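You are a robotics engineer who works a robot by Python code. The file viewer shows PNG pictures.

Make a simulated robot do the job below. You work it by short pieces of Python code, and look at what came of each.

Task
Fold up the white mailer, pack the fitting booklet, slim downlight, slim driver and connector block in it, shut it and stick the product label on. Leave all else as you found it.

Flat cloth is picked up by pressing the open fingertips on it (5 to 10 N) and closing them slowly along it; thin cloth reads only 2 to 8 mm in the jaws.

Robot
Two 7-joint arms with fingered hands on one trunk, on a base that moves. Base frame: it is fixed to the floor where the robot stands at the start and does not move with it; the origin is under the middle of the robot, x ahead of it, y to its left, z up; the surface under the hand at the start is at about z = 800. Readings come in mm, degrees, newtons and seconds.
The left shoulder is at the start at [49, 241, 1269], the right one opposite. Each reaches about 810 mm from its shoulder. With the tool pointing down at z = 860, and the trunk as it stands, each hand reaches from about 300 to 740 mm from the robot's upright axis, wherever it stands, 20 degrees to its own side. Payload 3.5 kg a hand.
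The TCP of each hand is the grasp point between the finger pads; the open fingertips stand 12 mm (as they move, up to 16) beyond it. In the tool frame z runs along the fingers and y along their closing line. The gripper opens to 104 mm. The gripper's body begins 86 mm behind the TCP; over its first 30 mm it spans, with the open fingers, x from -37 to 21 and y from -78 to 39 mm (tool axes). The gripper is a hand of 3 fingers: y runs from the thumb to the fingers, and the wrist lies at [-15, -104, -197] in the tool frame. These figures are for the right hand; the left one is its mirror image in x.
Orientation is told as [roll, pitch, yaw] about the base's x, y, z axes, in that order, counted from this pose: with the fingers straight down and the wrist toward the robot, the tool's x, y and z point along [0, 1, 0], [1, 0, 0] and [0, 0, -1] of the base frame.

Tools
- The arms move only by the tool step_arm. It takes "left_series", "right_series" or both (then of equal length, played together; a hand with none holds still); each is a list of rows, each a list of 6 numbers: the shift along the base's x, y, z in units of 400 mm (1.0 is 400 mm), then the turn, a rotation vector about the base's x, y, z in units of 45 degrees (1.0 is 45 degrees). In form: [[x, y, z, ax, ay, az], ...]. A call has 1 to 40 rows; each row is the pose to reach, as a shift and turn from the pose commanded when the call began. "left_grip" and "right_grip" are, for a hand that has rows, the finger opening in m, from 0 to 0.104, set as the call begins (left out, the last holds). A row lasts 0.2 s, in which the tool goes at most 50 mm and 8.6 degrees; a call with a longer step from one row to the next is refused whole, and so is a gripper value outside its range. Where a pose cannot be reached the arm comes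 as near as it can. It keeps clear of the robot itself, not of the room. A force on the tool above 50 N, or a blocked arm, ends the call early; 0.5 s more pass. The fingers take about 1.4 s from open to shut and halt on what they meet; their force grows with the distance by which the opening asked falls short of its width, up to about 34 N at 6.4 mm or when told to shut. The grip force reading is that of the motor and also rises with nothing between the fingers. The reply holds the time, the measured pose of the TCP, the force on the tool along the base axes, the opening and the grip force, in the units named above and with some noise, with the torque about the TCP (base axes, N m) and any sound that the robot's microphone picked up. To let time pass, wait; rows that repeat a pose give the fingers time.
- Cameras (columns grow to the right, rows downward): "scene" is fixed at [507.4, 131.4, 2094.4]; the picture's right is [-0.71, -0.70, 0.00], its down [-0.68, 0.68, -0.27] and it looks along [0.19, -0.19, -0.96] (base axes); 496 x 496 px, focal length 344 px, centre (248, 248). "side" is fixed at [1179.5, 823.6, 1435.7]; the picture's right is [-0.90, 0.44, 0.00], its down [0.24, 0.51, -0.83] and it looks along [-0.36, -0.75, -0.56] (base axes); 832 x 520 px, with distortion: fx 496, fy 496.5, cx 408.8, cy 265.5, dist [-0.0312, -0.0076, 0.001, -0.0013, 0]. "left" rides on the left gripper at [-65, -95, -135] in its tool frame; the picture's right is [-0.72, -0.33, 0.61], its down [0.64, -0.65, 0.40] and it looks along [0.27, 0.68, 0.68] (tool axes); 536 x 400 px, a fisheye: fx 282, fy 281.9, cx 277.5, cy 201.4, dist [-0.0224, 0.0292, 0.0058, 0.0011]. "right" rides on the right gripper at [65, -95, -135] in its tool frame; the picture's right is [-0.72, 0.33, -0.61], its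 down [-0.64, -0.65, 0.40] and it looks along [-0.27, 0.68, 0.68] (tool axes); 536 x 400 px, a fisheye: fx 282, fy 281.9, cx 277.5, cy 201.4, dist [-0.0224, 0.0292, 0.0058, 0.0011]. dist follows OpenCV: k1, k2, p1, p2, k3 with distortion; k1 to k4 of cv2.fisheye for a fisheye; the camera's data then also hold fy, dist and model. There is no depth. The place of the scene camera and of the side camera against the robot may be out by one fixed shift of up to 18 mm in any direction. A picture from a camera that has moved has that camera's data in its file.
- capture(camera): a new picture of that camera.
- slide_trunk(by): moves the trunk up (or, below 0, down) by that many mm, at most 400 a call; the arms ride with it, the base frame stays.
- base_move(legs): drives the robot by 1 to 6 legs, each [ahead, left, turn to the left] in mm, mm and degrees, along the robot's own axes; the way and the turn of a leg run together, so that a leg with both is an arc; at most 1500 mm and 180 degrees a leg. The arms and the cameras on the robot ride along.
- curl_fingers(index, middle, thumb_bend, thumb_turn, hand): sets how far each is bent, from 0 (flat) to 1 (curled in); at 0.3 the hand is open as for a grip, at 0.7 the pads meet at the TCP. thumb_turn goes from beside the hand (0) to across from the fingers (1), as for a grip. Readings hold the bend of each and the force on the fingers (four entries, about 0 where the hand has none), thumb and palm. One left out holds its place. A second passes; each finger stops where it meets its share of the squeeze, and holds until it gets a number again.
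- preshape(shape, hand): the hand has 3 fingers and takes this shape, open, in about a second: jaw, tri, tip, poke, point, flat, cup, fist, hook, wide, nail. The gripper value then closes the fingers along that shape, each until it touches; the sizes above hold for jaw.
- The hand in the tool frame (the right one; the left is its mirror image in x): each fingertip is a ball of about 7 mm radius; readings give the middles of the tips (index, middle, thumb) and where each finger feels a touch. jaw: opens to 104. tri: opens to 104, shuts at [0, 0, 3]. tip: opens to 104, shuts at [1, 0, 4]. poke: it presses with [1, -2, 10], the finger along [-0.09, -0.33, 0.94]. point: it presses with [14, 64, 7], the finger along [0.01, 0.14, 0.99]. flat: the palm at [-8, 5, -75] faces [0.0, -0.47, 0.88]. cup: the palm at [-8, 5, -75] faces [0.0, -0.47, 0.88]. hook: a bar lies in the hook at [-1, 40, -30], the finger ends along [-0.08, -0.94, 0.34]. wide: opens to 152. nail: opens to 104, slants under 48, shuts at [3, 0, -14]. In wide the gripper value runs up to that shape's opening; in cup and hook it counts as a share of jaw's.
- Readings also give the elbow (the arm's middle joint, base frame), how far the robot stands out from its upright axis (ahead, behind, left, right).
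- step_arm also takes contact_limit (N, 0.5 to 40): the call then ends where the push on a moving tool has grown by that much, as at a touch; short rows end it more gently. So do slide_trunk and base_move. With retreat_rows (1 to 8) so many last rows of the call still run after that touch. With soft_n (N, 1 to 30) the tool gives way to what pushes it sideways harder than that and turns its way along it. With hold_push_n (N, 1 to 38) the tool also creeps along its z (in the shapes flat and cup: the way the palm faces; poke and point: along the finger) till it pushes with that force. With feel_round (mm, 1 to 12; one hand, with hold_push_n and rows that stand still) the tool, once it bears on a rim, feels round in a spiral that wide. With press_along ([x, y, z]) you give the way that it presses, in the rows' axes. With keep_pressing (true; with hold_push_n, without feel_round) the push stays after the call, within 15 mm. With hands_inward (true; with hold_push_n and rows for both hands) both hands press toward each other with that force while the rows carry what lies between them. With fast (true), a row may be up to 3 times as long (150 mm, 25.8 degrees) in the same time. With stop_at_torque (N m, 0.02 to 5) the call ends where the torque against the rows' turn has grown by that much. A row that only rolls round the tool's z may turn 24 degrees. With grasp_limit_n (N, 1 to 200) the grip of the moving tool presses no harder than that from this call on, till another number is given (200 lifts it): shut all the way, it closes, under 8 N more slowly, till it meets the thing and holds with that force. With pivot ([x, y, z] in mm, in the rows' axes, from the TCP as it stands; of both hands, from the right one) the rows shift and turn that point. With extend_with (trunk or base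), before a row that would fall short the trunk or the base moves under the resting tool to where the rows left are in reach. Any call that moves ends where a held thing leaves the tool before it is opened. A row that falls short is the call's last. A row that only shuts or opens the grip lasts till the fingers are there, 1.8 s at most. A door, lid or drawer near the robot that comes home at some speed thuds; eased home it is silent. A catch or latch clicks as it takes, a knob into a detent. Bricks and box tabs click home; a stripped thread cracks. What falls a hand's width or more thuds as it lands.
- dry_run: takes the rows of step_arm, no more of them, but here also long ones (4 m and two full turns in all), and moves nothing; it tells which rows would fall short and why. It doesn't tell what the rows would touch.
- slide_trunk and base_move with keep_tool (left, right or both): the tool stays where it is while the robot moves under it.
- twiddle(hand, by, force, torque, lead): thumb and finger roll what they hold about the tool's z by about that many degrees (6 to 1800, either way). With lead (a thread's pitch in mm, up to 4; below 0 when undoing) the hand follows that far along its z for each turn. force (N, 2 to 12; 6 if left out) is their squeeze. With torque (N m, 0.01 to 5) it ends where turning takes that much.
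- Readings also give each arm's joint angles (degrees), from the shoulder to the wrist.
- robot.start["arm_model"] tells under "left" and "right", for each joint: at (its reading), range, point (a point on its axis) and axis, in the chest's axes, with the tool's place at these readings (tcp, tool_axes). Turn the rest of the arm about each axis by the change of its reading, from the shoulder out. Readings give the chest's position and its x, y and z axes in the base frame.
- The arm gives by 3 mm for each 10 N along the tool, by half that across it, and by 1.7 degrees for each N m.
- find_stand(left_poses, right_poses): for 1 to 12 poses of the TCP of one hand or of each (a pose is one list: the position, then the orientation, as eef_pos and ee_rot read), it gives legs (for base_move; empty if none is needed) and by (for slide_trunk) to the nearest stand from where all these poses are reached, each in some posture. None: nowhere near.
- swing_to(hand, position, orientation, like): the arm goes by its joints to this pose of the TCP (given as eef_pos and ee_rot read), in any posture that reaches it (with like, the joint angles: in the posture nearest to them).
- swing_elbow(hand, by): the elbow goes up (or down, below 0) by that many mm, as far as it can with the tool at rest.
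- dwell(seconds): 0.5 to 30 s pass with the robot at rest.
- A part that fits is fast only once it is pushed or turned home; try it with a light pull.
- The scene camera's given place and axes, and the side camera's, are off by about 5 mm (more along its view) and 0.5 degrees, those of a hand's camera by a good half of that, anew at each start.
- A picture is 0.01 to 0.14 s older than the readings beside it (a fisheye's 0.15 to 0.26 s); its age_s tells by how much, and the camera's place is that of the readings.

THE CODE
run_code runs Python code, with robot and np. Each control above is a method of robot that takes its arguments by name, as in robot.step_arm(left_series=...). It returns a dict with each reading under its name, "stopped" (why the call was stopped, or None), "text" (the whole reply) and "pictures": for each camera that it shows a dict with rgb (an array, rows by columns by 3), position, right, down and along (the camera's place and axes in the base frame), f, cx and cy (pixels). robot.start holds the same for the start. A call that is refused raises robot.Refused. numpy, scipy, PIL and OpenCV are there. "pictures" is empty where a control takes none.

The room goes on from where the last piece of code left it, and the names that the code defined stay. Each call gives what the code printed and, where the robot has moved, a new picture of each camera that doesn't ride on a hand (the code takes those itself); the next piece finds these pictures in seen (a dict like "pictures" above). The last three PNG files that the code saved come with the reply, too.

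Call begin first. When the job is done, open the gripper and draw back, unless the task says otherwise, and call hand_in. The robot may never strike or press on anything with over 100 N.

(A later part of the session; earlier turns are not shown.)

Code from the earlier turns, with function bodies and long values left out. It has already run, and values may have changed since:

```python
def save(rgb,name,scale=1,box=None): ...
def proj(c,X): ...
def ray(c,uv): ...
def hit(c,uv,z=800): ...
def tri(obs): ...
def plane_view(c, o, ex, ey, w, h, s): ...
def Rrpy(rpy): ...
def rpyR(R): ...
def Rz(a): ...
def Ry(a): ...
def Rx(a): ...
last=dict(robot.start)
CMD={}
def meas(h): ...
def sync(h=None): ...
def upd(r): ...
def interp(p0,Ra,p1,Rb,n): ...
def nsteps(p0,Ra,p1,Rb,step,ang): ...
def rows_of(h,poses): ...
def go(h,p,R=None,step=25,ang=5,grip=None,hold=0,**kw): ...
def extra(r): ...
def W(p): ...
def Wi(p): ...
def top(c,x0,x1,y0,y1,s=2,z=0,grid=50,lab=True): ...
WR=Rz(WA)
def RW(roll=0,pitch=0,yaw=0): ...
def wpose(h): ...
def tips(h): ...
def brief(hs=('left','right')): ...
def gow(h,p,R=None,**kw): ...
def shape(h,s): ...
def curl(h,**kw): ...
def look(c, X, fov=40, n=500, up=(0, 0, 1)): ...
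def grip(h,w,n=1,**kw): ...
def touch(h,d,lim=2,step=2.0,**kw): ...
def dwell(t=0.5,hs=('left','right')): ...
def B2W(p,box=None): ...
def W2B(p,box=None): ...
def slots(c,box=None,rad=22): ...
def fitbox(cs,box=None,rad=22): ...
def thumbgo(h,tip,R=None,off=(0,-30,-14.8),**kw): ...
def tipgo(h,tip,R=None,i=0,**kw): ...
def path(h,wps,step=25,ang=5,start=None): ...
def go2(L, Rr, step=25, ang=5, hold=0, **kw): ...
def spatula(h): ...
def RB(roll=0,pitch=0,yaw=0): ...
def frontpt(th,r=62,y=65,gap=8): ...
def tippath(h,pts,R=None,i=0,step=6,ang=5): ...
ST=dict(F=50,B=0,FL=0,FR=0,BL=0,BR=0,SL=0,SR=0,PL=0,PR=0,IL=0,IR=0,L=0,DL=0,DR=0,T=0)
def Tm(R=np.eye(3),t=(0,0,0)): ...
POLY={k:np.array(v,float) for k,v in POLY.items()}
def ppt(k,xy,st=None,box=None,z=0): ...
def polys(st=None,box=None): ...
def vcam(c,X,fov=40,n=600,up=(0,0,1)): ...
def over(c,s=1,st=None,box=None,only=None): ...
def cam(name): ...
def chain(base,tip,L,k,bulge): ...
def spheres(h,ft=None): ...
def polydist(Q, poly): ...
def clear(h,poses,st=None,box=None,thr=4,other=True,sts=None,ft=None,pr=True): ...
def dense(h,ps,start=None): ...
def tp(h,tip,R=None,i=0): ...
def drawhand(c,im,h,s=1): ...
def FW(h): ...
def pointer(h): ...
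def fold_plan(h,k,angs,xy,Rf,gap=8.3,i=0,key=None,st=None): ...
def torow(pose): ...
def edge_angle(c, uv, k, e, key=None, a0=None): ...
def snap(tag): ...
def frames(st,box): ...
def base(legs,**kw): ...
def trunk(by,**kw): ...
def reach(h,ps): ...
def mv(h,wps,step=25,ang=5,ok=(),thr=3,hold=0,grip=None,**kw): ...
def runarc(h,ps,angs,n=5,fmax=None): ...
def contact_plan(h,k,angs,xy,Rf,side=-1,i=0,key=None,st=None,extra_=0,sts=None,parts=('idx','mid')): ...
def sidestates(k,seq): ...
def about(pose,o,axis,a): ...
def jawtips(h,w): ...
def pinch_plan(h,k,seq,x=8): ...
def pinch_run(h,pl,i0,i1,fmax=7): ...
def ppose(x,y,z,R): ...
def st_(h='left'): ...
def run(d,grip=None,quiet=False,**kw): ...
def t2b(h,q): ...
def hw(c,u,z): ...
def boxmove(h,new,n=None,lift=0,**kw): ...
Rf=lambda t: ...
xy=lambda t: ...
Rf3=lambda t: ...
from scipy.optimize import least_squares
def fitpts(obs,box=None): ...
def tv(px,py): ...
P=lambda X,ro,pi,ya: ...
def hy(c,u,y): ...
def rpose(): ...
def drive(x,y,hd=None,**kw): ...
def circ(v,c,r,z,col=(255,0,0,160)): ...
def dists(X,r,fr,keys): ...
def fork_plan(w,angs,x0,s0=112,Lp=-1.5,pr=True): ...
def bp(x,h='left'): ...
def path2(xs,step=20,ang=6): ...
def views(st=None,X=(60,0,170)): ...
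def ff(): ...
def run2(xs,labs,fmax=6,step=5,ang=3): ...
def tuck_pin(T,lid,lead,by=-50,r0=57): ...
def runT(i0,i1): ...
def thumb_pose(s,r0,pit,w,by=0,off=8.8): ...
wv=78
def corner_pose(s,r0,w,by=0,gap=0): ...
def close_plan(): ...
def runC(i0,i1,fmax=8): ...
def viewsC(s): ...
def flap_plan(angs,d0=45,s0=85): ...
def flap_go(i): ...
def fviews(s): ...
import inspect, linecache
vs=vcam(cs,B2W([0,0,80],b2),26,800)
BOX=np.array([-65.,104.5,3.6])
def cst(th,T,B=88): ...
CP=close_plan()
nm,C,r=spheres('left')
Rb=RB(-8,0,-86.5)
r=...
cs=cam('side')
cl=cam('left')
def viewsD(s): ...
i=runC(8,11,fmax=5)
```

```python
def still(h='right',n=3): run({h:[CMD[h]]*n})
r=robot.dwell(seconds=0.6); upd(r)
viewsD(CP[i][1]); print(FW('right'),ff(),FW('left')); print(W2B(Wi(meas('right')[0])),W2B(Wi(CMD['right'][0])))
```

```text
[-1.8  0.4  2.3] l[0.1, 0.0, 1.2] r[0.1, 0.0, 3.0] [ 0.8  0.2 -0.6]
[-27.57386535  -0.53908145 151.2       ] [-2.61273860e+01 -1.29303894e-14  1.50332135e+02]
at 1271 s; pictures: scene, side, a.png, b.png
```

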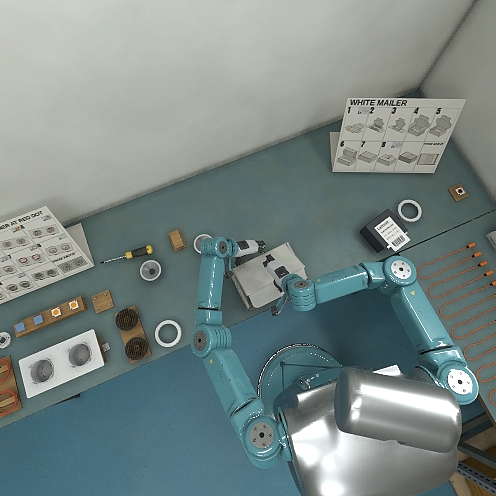

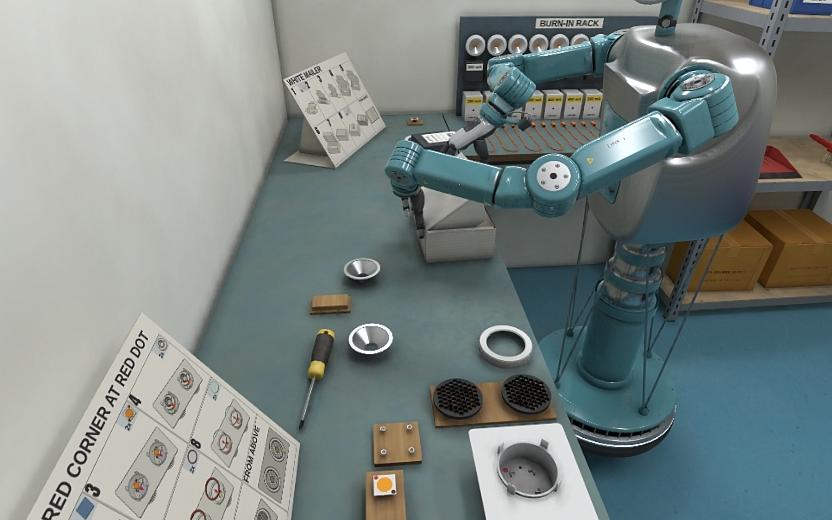

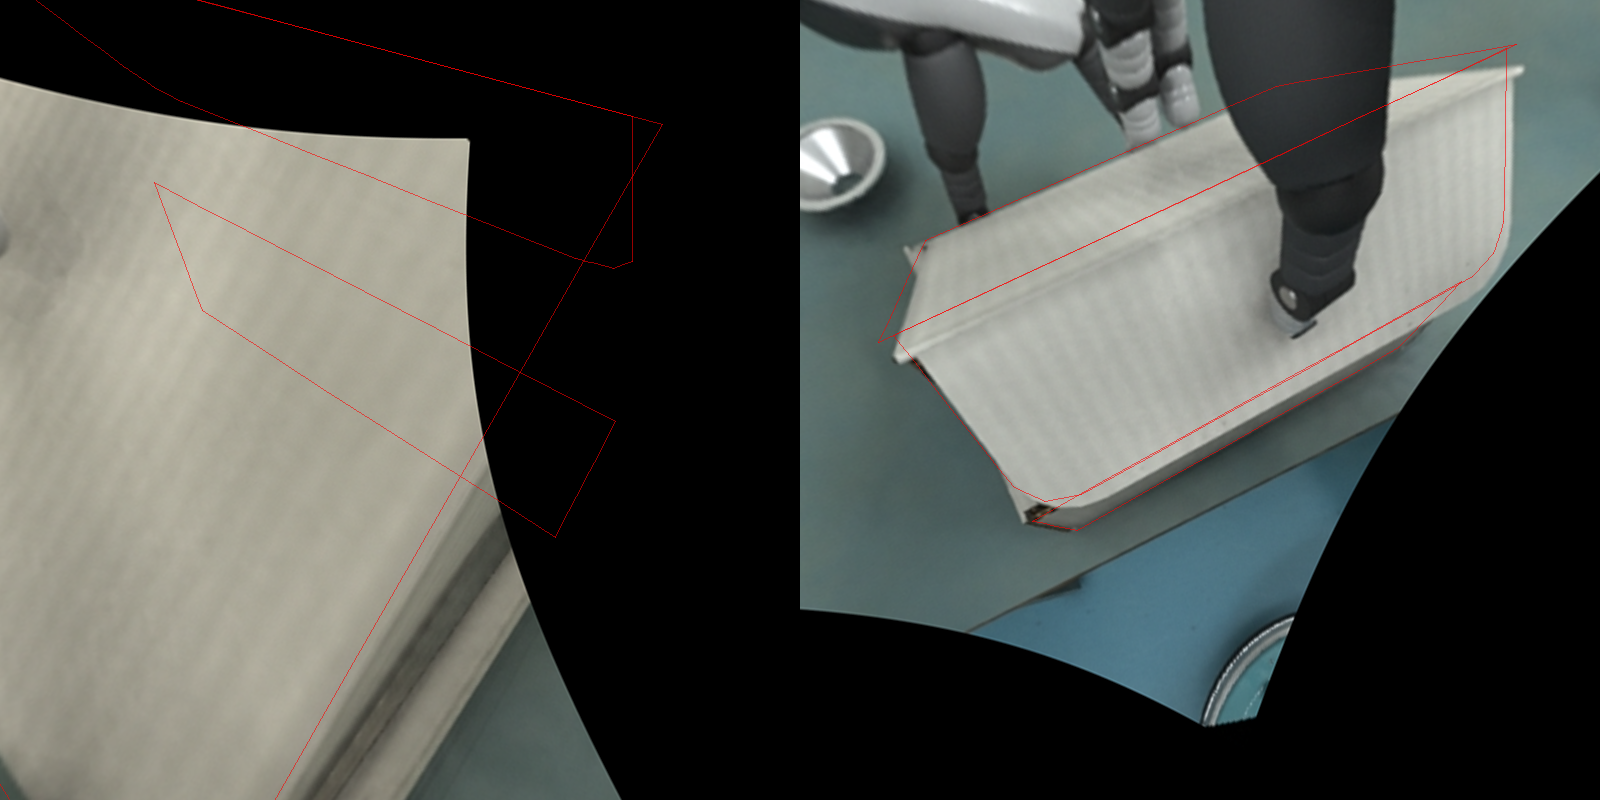

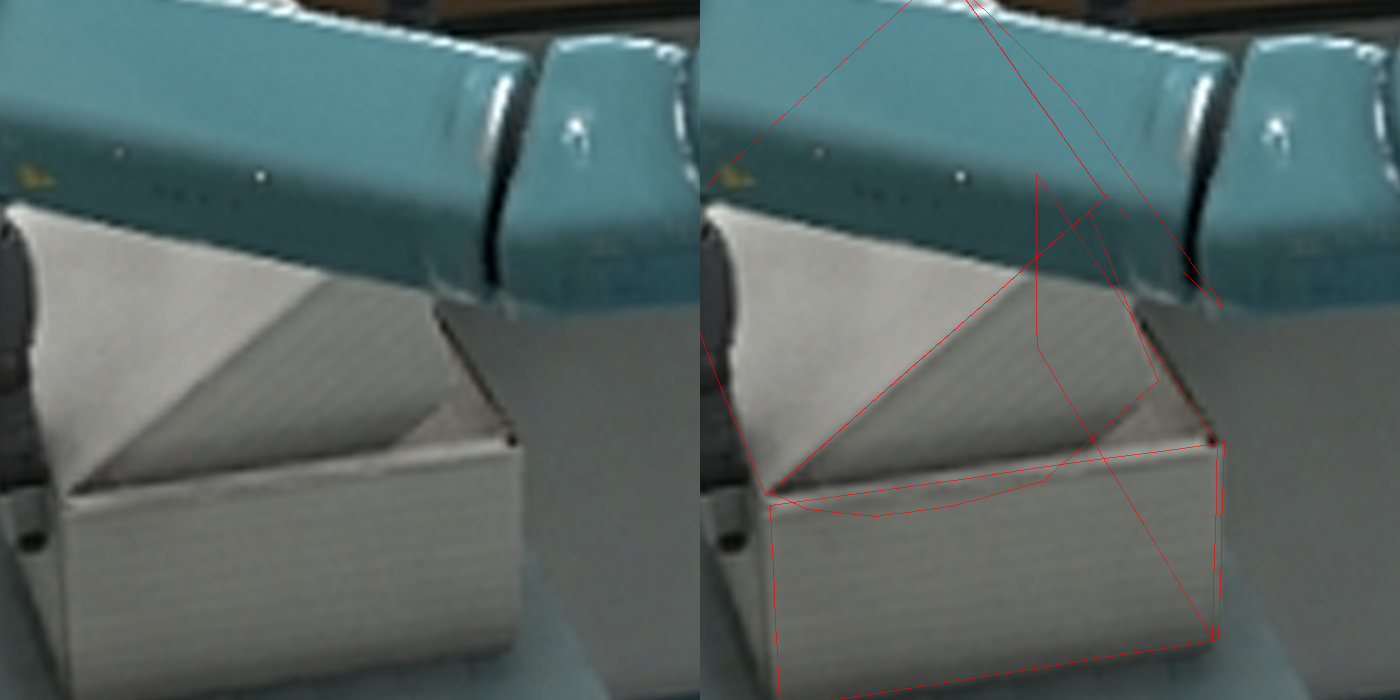

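```python
print(POLY['L'],POLY['T'],POLY['F'])
cr=cam('right'); vr=vcam(cr,B2W([-70,30,95]),80,800)
def fitLT(v,lc,te,x0=(37,85)):
    def f(x):
        s=cst(x[0],x[1],89); out=[]
        for by,u in lc: out+=list(proj(v,W(ppt('L',[150,by],s,z=-1))).ravel()-u)
        A=proj(v,W(ppt('T',[72.5,-80],s))).ravel(); B_=proj(v,W(ppt('T',[72.5,80],s))).ravel(); n=np.array([-(B_-A)[1],(B_-A)[0]]); n/=np.linalg.norm(n)
        for u in te: out.append(n@(np.array(u)-A))
        return out
    r=least_squares(f,x0); s=cst(r.x[0],r.x[1],89)
    print('theta,T',r.x.round(1),np.round(r.fun),'tip',W2B(ppt('T',[72.5,0],s)).round(1),'corner',W2B(ppt('T',[0,0],s)).round(1)); return r.x
print(W2B(ppt('L',[150,106],cst(37,85,89))))
fitLT(vr,[(106,(95,357)),(-106,(722,70))],[(300,502),(630,322)])
print(W2B(Wi(meas('right')[0]+meas('right')[1]@np.array(jawtips('right',wv)[2]))))
for (p,R),s,l in CP[10:]:
    print(l,'thumb',W2B(Wi(p+R@np.array(jawtips('right',wv)[2]))).round(1),'idx',W2B(Wi(p+R@np.array(jawtips('right',wv)[0]))).round(1),'tip',W2B(ppt('T',[72.5,0],s)).round(1))
```

```text
[[   0. -106.]
 [ 150. -106.]
 [ 150.  106.]
 [   0.  106.]] [[   0.         -102.        ]
 [  56.82432432 -102.        ]
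 [  67.60135135  -97.        ]
 [  72.5         -86.        ]
 [  72.5          86.        ]
 [  67.60135135   97.        ]
 [  56.82432432  102.        ]
 [   0.          102.        ]] [[   0.  -114.5]
 [  78.  -114.5]
 [  78.   114.5]
 [   0.   114.5]]
[-41.74276501 106.         169.26044985]
theta,T [36.3 84.1] [-1.  5. -7. -4.  3. -3.] tip [-91.5   0.  114.2] corner [-42.8   0.  167.9]
[-74.81750677  -0.70399354 147.57492763]
(39, 88) thumb [-73.4  -0.  146.7] idx [ 20.2   6.  147.1] tip [-86.1   0.  118.7]
(36, 94) thumb [-75.1   0.  132.8] idx [ 18.5   6.  132.4] tip [-81.7  -0.  105.7]
(34, 99) thumb [-75.    0.  122.2] idx [ 18.4   6.  129.1] tip [-76.9   0.   97.2]
(32, 103) thumb [-74.1   0.  113.1] idx [ 18.7   6.  125.8] tip [-72.8  -0.   89.9]
(30.5, 106) thumb [-72.7   0.  107. ] idx [ 19.5   6.  122.9] tip [-69.3  -0.   84.9]
(28.5, 106) thumb [-73.2   0.  103.7] idx [ 18.9   6.  120.3] tip [-69.5  -0.   79.8]
(26.5, 105) thumb [-74.    0.  102.6] idx [ 18.4   6.  117.7] tip [-70.6  -0.   74.9]
(24.5, 103) thumb [-75.4   0.  101.8] idx [ 17.2   6.  115.2] tip [-72.9   0.   70.1]
at 1271 s; pictures: none, as the robot has not moved
```

```python
def corner_pose2(s,r0,w,off,gap=0):
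    nm,C,r=spheres('right',jawtips('right',w)); fi=np.array([n.startswith(('idx','mid')) for n in nm]); M=frames(s,BOX)['L']
    for pit in np.arange(-28,40,0.5):
        p,R=thumb_pose(s,r0,pit,w,0,off); Q=(Wi(p+C[fi]@R.T)-M[:3,3])@M[:3,:3]
        if (-Q[:,2]-r[fi]-1.3).min()<=gap: return (p,R),pit,Q[4,0]
CP2=[]
for th,T,r0,gap in ((35.5,89,37,4),(34.5,94,37,2),(33.2,99,37,1),(32,103,37,0),(30.5,106,37,0),(28.5,106,37,0),(26.5,105,37,0),(24.5,103,36,0)):
    s=cst(th,T,89); P_,pit,sf=corner_pose2(s,r0,wv,9.0,gap); CP2.append((P_,s,(th,T))); p,R=P_
    print((th,T),'pit',pit,'thumb',W2B(Wi(p+R@np.array(jawtips('right',wv)[2]))).round(1),'idx',W2B(Wi(p+R@np.array(jawtips('right',wv)[0]))).round(1),'tip',W2B(ppt('T',[72.5,0],s)).round(1), clear('right',[P_],st=s,thr=2,pr=False))
print(reach('right',[c[0] for c in CP2]))
```

```text
(35.5, 89) pit 3.5 thumb [-73.3   0.  141.7] idx [ 20.    6.  134.8] tip [-87.2  -0.  107.8] {'T': (0.2, 'thD', 0)}
(34.5, 94) pit 3.5 thumb [-72.1   0.  136.6] idx [ 21.3   6.  129.7] tip [-82.4  -0.  101.5] {'L': (0.8, 'idxD', 0), 'T': (0.2, 'thD', 0)}
(33.2, 99) pit 2.5 thumb [-70.8  -0.  131.1] idx [ 22.6   6.  125.8] tip [-77.2   0.   95. ] {'L': (-0.1, 'idxD', 0), 'T': (0.2, 'thD', 0)}
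(32, 103) pit 2.0 thumb [-69.7  -0.  126.4] idx [ 23.8   6.  122. ] tip [-72.8  -0.   89.9] {'L': (-1.2, 'idxD', 0), 'T': (0.2, 'thD', 0)}
(30.5, 106) pit 0.5 thumb [-69.2  -0.  121.6] idx [ 24.4   6.  119.5] tip [-69.3  -0.   84.9] {'L': (-1.2, 'idxD', 0), 'T': (0.2, 'thD', 0)}
(28.5, 106) pit -1.5 thumb [-70.6   0.  116.4] idx [ 23.    6.  117.6] tip [-69.5  -0.   79.8] {'L': (-1.2, 'idxD', 0), 'T': (0.2, 'thD', 0)}
(26.5, 105) pit -3.5 thumb [-72.4  -0.  111.5] idx [ 21.1   6.  116. ] tip [-70.6  -0.   74.9] {'L': (-1.2, 'idxD', 0), 'T': (0.2, 'thD', 0)}
(24.5, 103) pit -5.0 thumb [-74.4   0.  107.7] idx [ 18.9   6.  114.7] tip [-72.9   0.   70.1] {'L': (-0.9, 'idxD', 0), 'T': (0.2, 'thD', 0)}
every row is in reach
at 1271 s; pictures: scene, side
```

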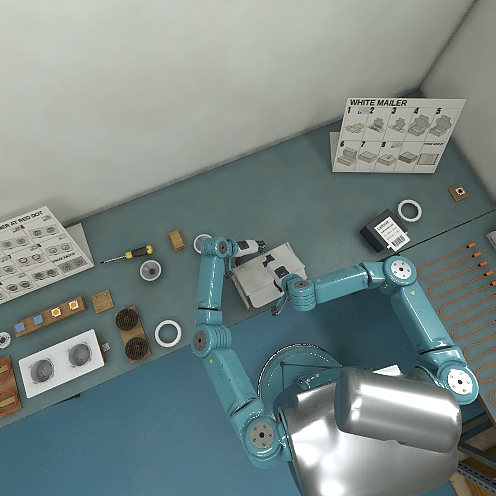

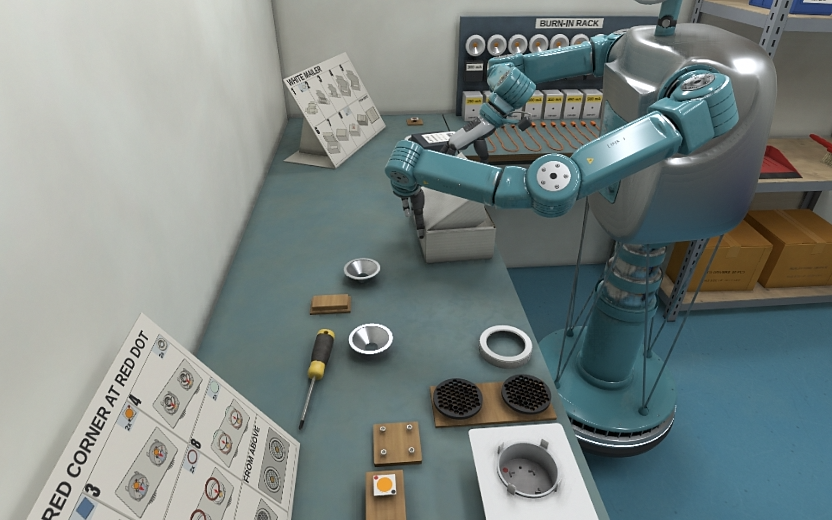

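```python
def stepD(k,dx=0,dz=0):
    (p,R),s,l=CP2[k]; p=p+WR@Rz(BOX[2])@np.array([dx,0,dz]); r=go('right',p,R,step=3,ang=2,quiet=True,hold=2)
    print(l,FW('right'),ff(),FW('left'),'thumb',W2B(Wi(meas('right')[0]+meas('right')[1]@np.array(jawtips('right',wv)[2]))).round(1),r['stopped']); return s
def viewsE(s):
    global vr,vs
    cs=cam('side'); cr=cam('right'); vr=vcam(cr,B2W([-70,30,95]),85,800); vs=vcam(cs,B2W([-50,70,100]),10,800)
    save(np.hstack([over(vr,st=s,only=['L','T','F']),over(vs,st=s,only=['L','T','SL','DL','F'])]),'a.png')
    save(np.hstack([vcam(cr,B2W([-75,85,85]),30,800)['rgb'],vs['rgb']]),'b.png')
for k in range(3): s=stepD(k)
viewsE(s)
```

```text
(35.5, 89) [-1.8 -1.1  1.7] l[0.0, 0.0, 0.9] r[0.0, 0.1, 2.7] [ 1.1 -0.8  0.2] thumb [-76.5  -1.  142. ] None
(34.5, 94) [-2.6 -0.6  2.4] l[0.4, 0.0, 1.6] r[0.0, 0.1, 3.7] [ 2.2  0.3 -0.5] thumb [-74.4  -0.4 139. ] None
(33.2, 99) [-3.7  0.1  2.6] l[0.5, 0.0, 1.6] r[0.1, 0.0, 4.3] [2.8 0.8 1. ] thumb [-72.6  -1.4 133.2] None
at 1275 s; pictures: scene, side, a.png, b.png
```

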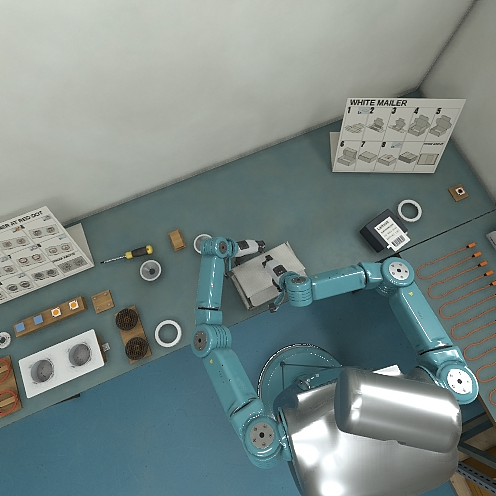

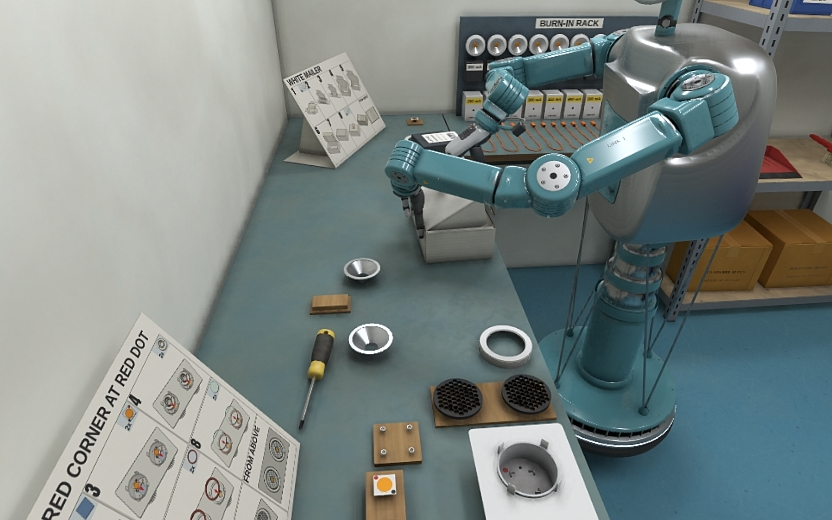

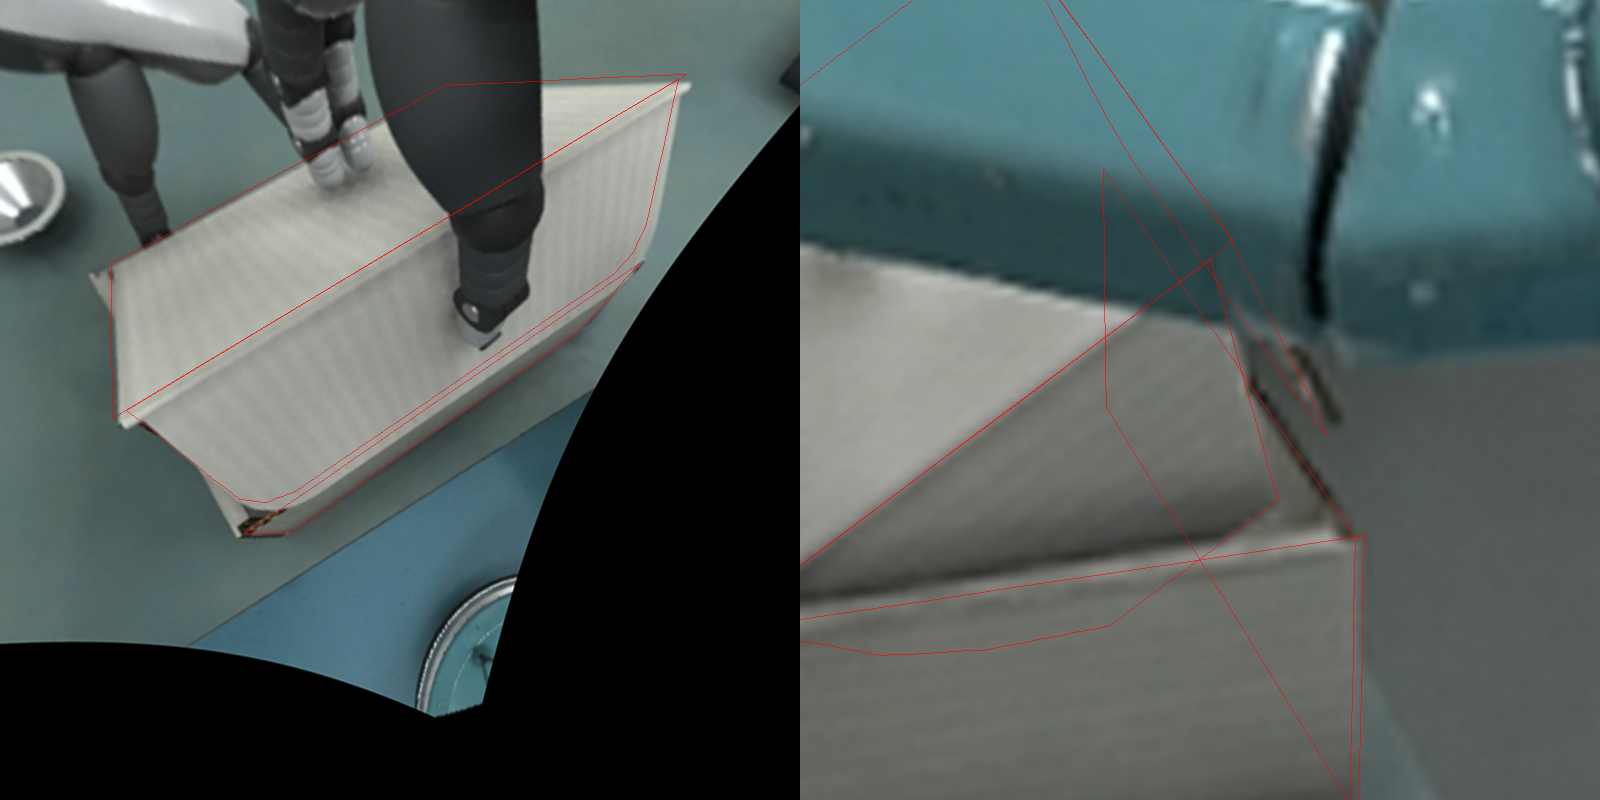

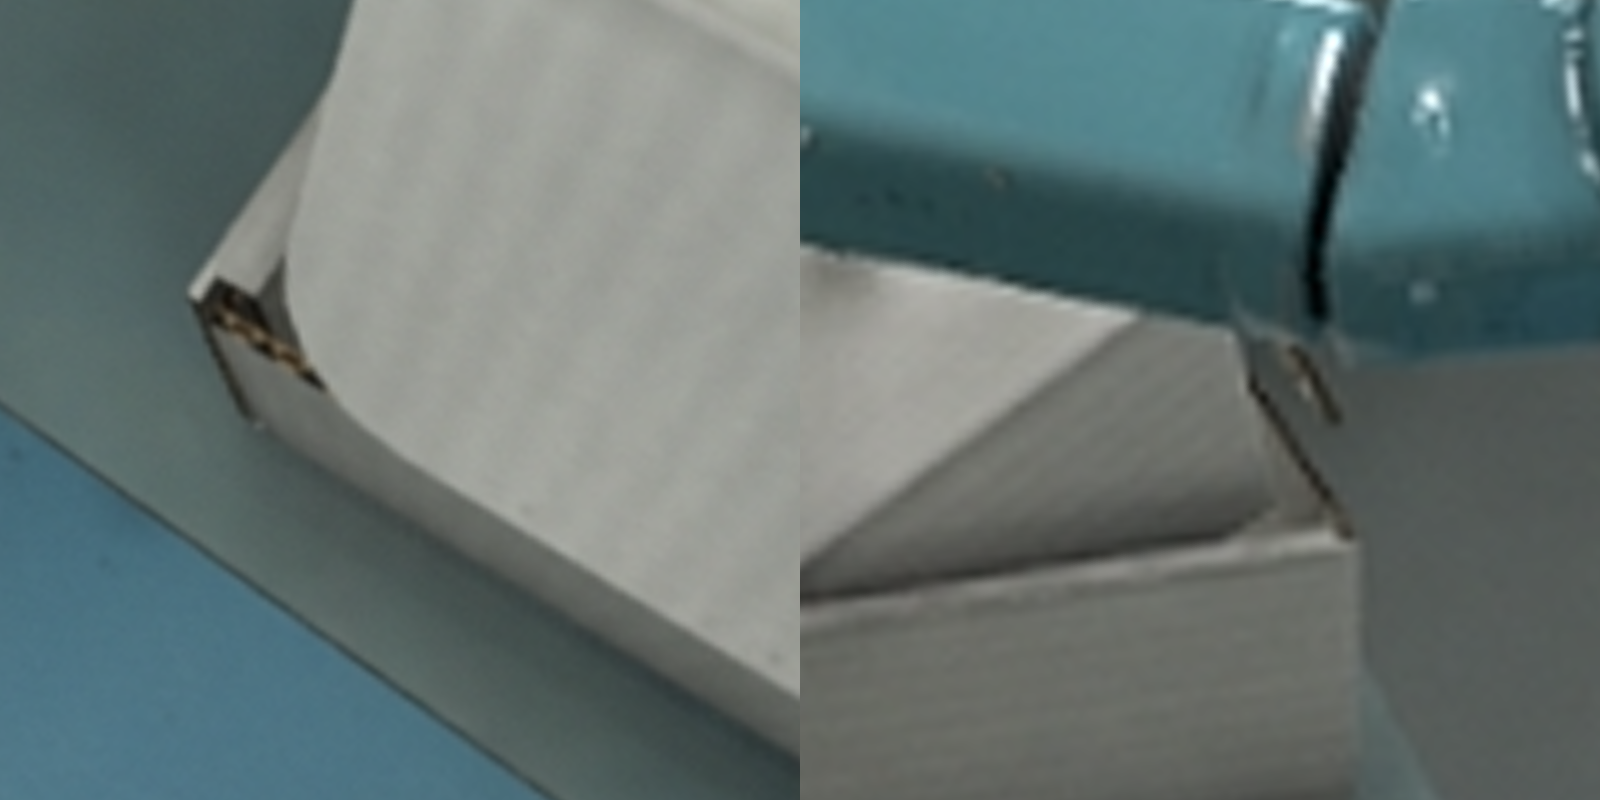

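```python
fitLT(vr,[(106,(121,427)),(-106,(690,87))],[(300,509),(600,298)])
s=stepD(3,dx=2.5,dz=0)
viewsE(s)
```

```text
theta,T [31.5 94.2] [ 1. -0. -5. -1. -1.  2.] tip [-83.1  -0.   93. ] corner [-49.8   0.  157.4]
(32, 103) [-4.3 -1.9  2.5] l[1.1, 0.0, 1.9] r[0.1, 0.0, 4.4] [2.6 1.3 0.7] thumb [-68.5   0.3 127.9] None
at 1276 s; pictures: scene, side, a.png, b.png
```

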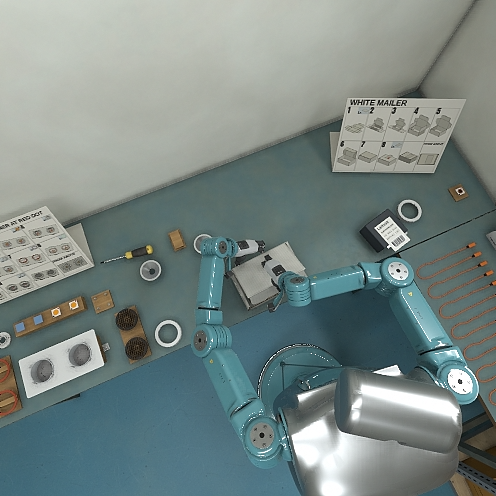

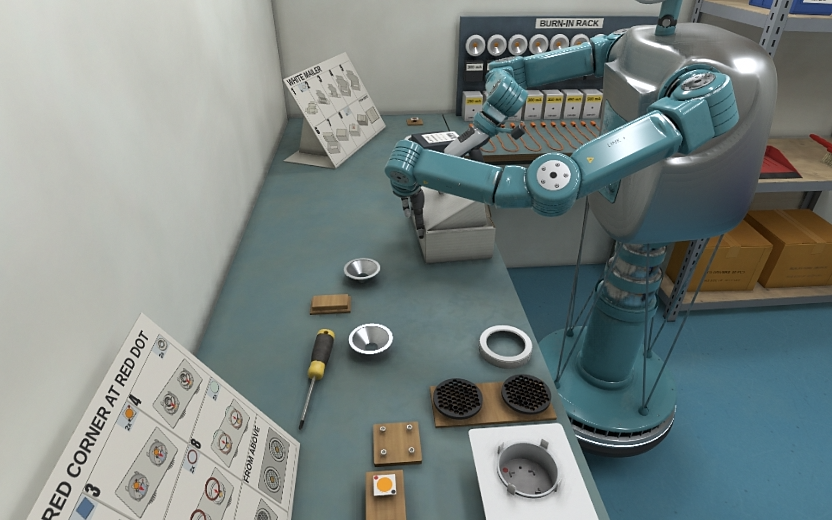

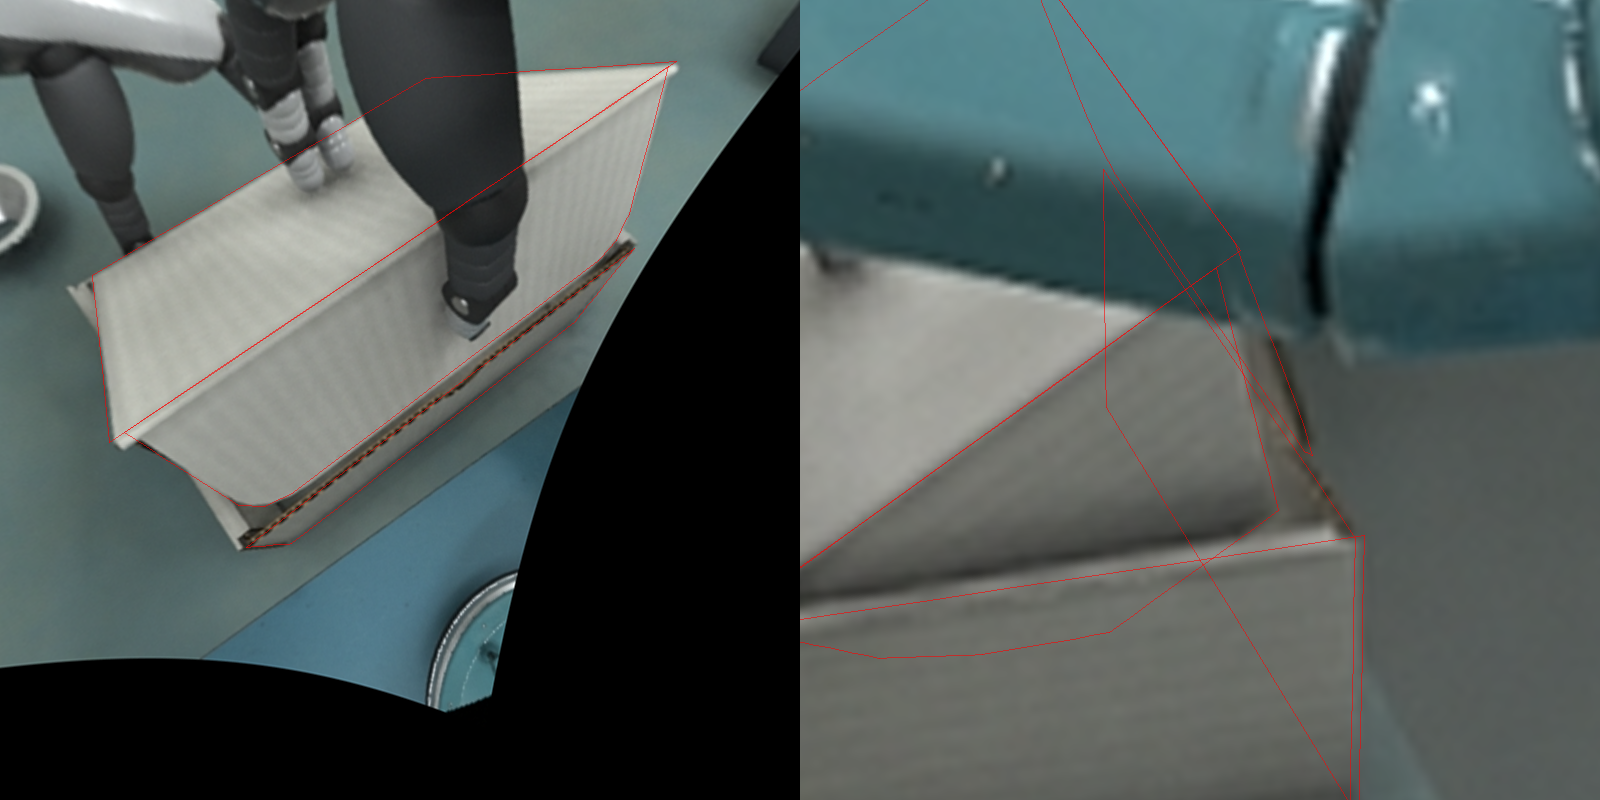

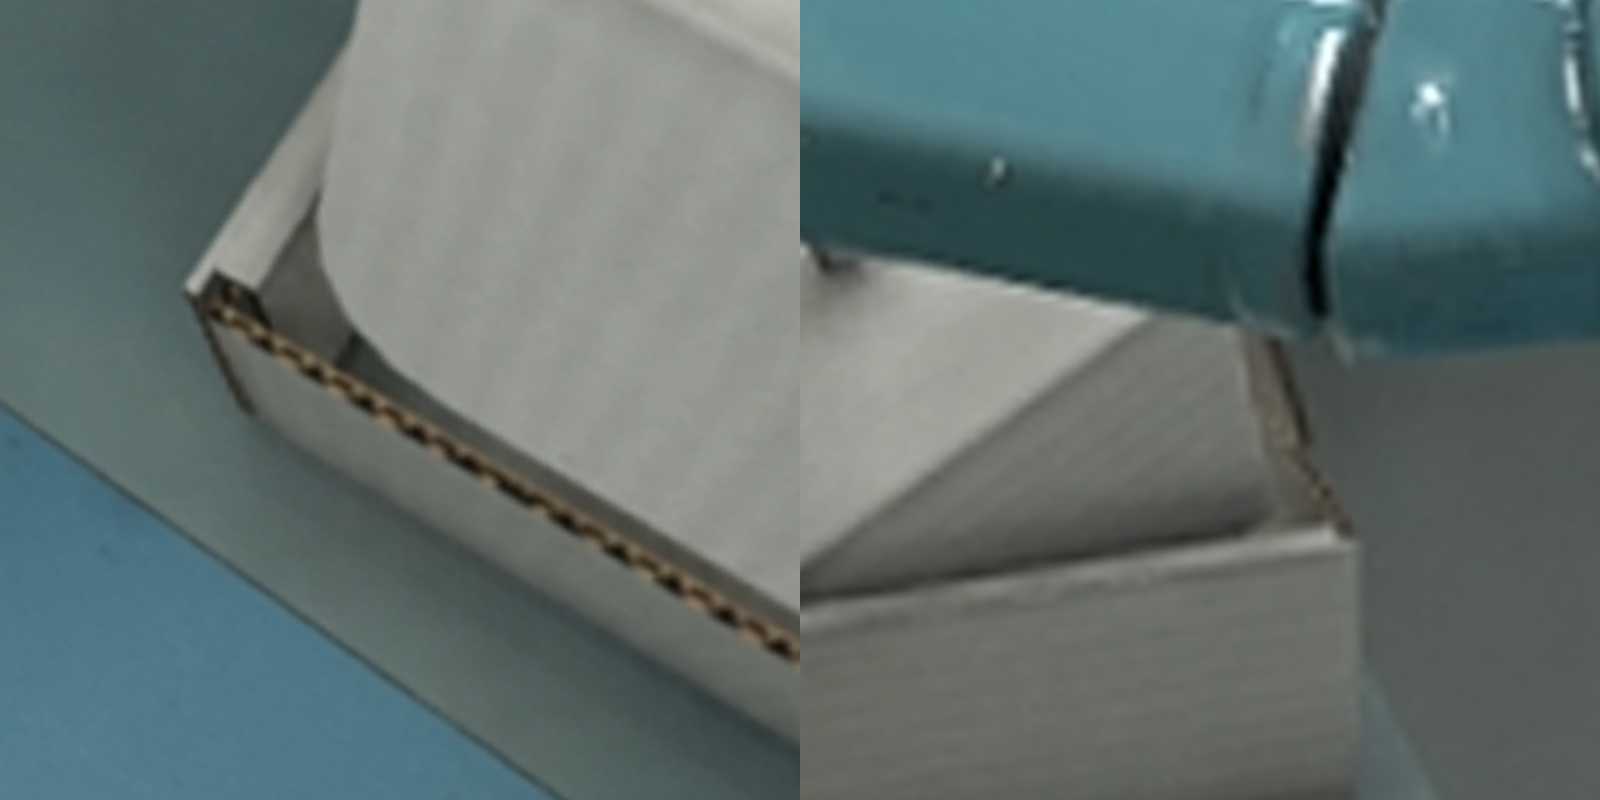

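```python
for k,dx in ((4,1.8),(5,1.6),(6,1.6)):
    s=stepD(k,dx=dx)
    if max(last['right_finger forces'])>8 or FW('right')[2]>7: print('stop'); break
viewsE(s)
```

```text
(30.5, 106) [-4.3 -1.7  2.3] l[1.1, 0.0, 2.0] r[0.0, 0.1, 4.5] [3.  0.8 0.4] thumb [-67.7  -1.9 123.2] None
(28.5, 106) [-3.3 -2.3  1.8] l[0.6, 0.0, 2.2] r[0.0, 0.1, 4.2] [2.9 1.4 0.2] thumb [-68.6  -0.8 117.8] None
(26.5, 105) [-3.1 -1.2  2.5] l[1.2, 0.0, 2.0] r[0.1, 0.1, 3.2] [ 2.9  1.4 -0.6] thumb [-71.   -0.8 111.6] None
at 1280 s; pictures: scene, side, a.png, b.png
```

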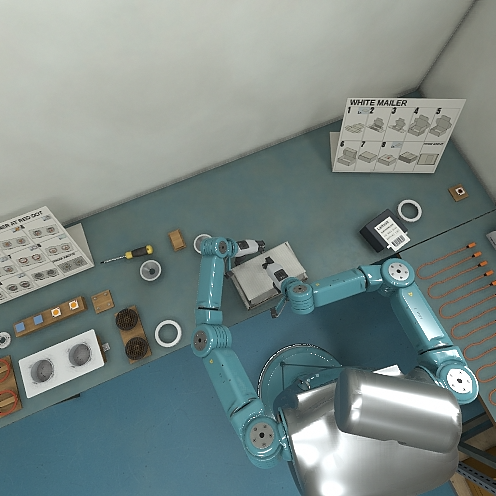

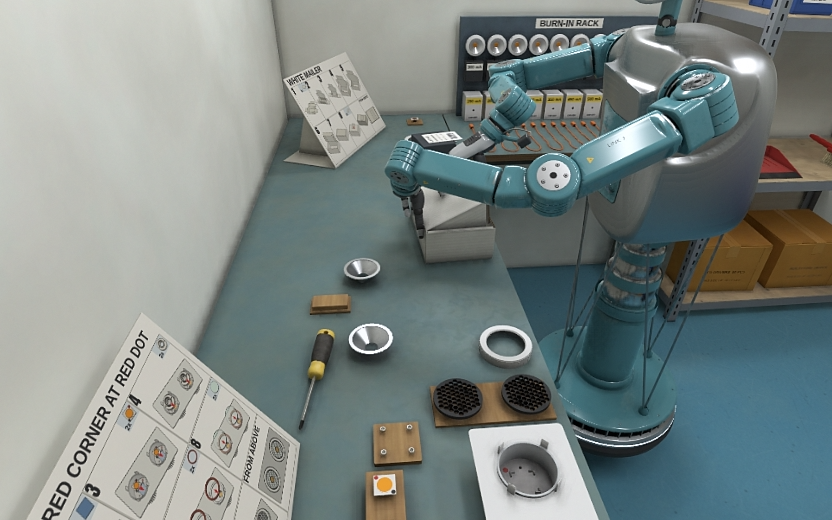

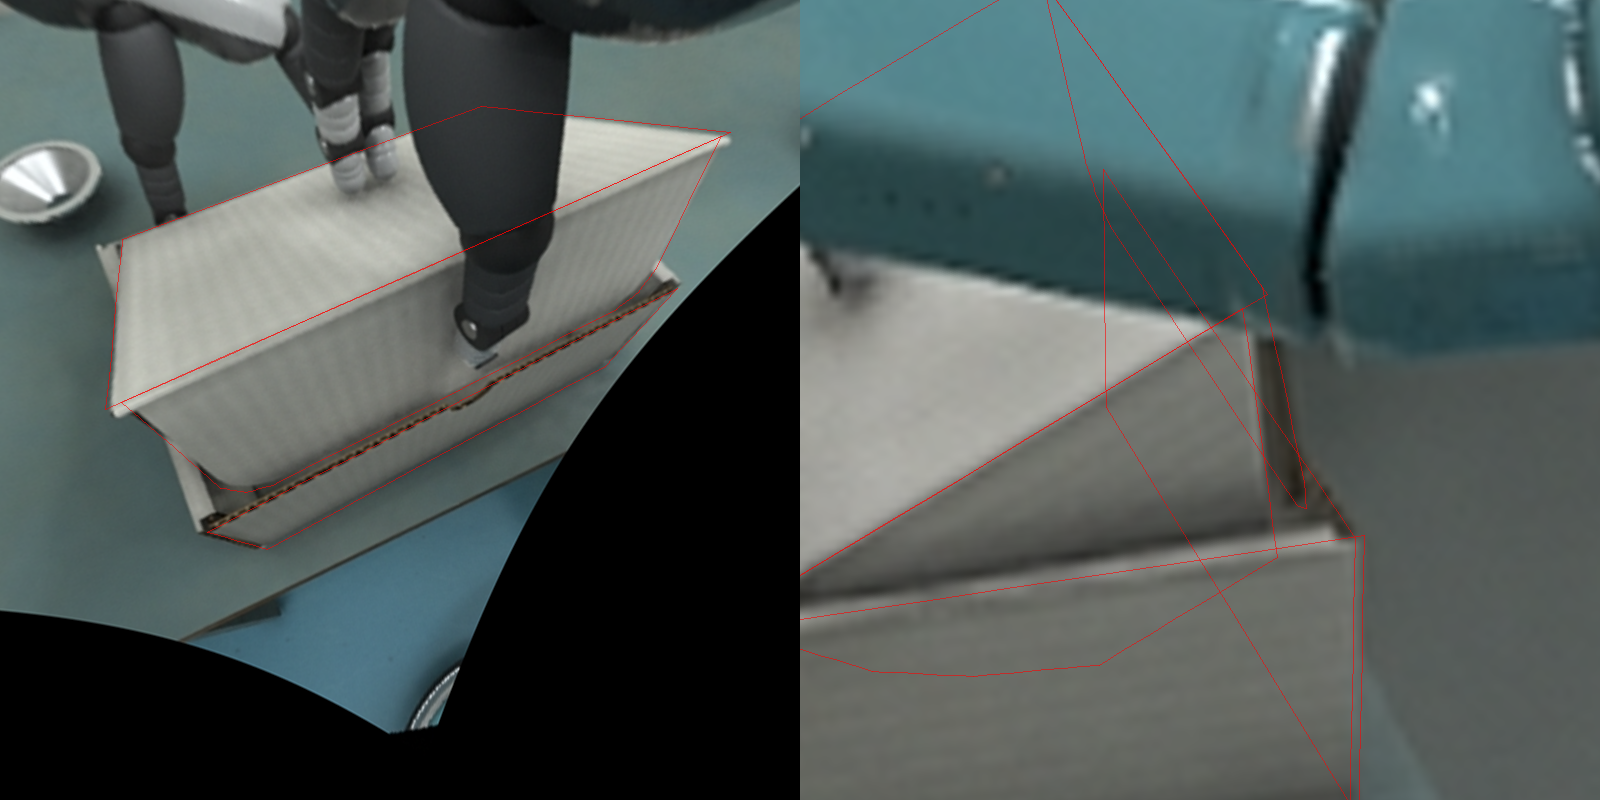

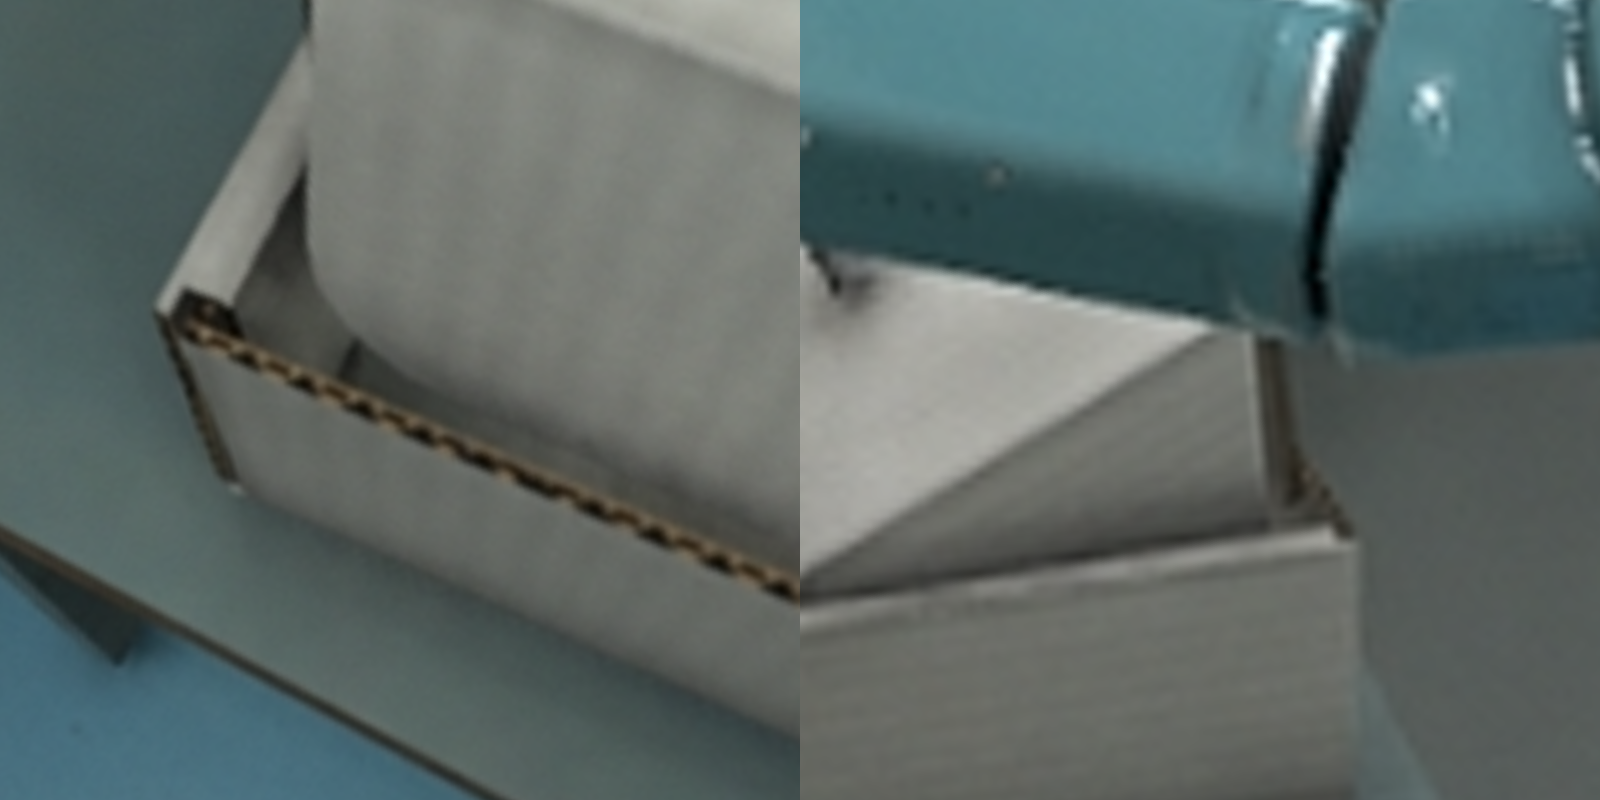

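```python
CP2=CP2[:8]
for th,T,r0,gap in ((22,102,35,-0.5),(20,100,33,-1)):
    s=cst(th,T,89); P_,pit,sf=corner_pose2(s,r0,wv,9.0,gap); CP2.append((P_,s,(th,T))); p,R=P_
    print((th,T),'pit',pit,'sf',sf,'thumb',W2B(Wi(p+R@np.array(jawtips('right',wv)[2]))).round(1),'idx',W2B(Wi(p+R@np.array(jawtips('right',wv)[0]))).round(1),'tip',W2B(ppt('T',[72.5,0],s)).round(1), clear('right',[P_],st=s,thr=2,pr=False))
for k,dx in ((7,1.5),(8,1.0),(9,0.5)):
    s=stepD(k,dx=dx)
    if max(last['right_finger forces'])>8 or FW('right')[2]>7: print('stop'); break
viewsE(s)
```

```text
(22, 102) pit -6.5 sf 105.32539429309519 thumb [-76.    0.  102.3] idx [ 17.2   6.  111.7] tip [-73.6  -0.   63.8] {'L': (-1.4, 'idxD', 0), 'T': (0.1, 'thD', 0)}
(20, 100) pit -6.5 sf 103.70456388219027 thumb [-77.5  -0.   99.4] idx [ 15.6   6.  108.8] tip [-75.5   0.   58.9] {'L': (-2.3, 'idxD', 0), 'T': (0.1, 'thD', 0)}
(24.5, 103) [-2.4  0.8  0.9] l[1.2, 0.0, 0.6] r[0.1, 0.0, 2.5] [ 2.  -1.2  0.1] thumb [-74.2  -2.2 108.4] None
(22, 102) [-1.7 -0.3  1.3] l[1.0, 0.0, 0.7] r[0.3, 0.4, 2.8] [ 2.8  0.6 -0.5] thumb [-74.7   0.4 103.6] None
(20, 100) [-2.2 -0.2  3.9] l[1.2, 0.2, 0.7] r[0.1, 4.1, 2.4] [ 1.5 -0.9  0.4] thumb [-77.3  -1.6 101. ] None
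at 1284 s; pictures: scene, side, a.png, b.png
```

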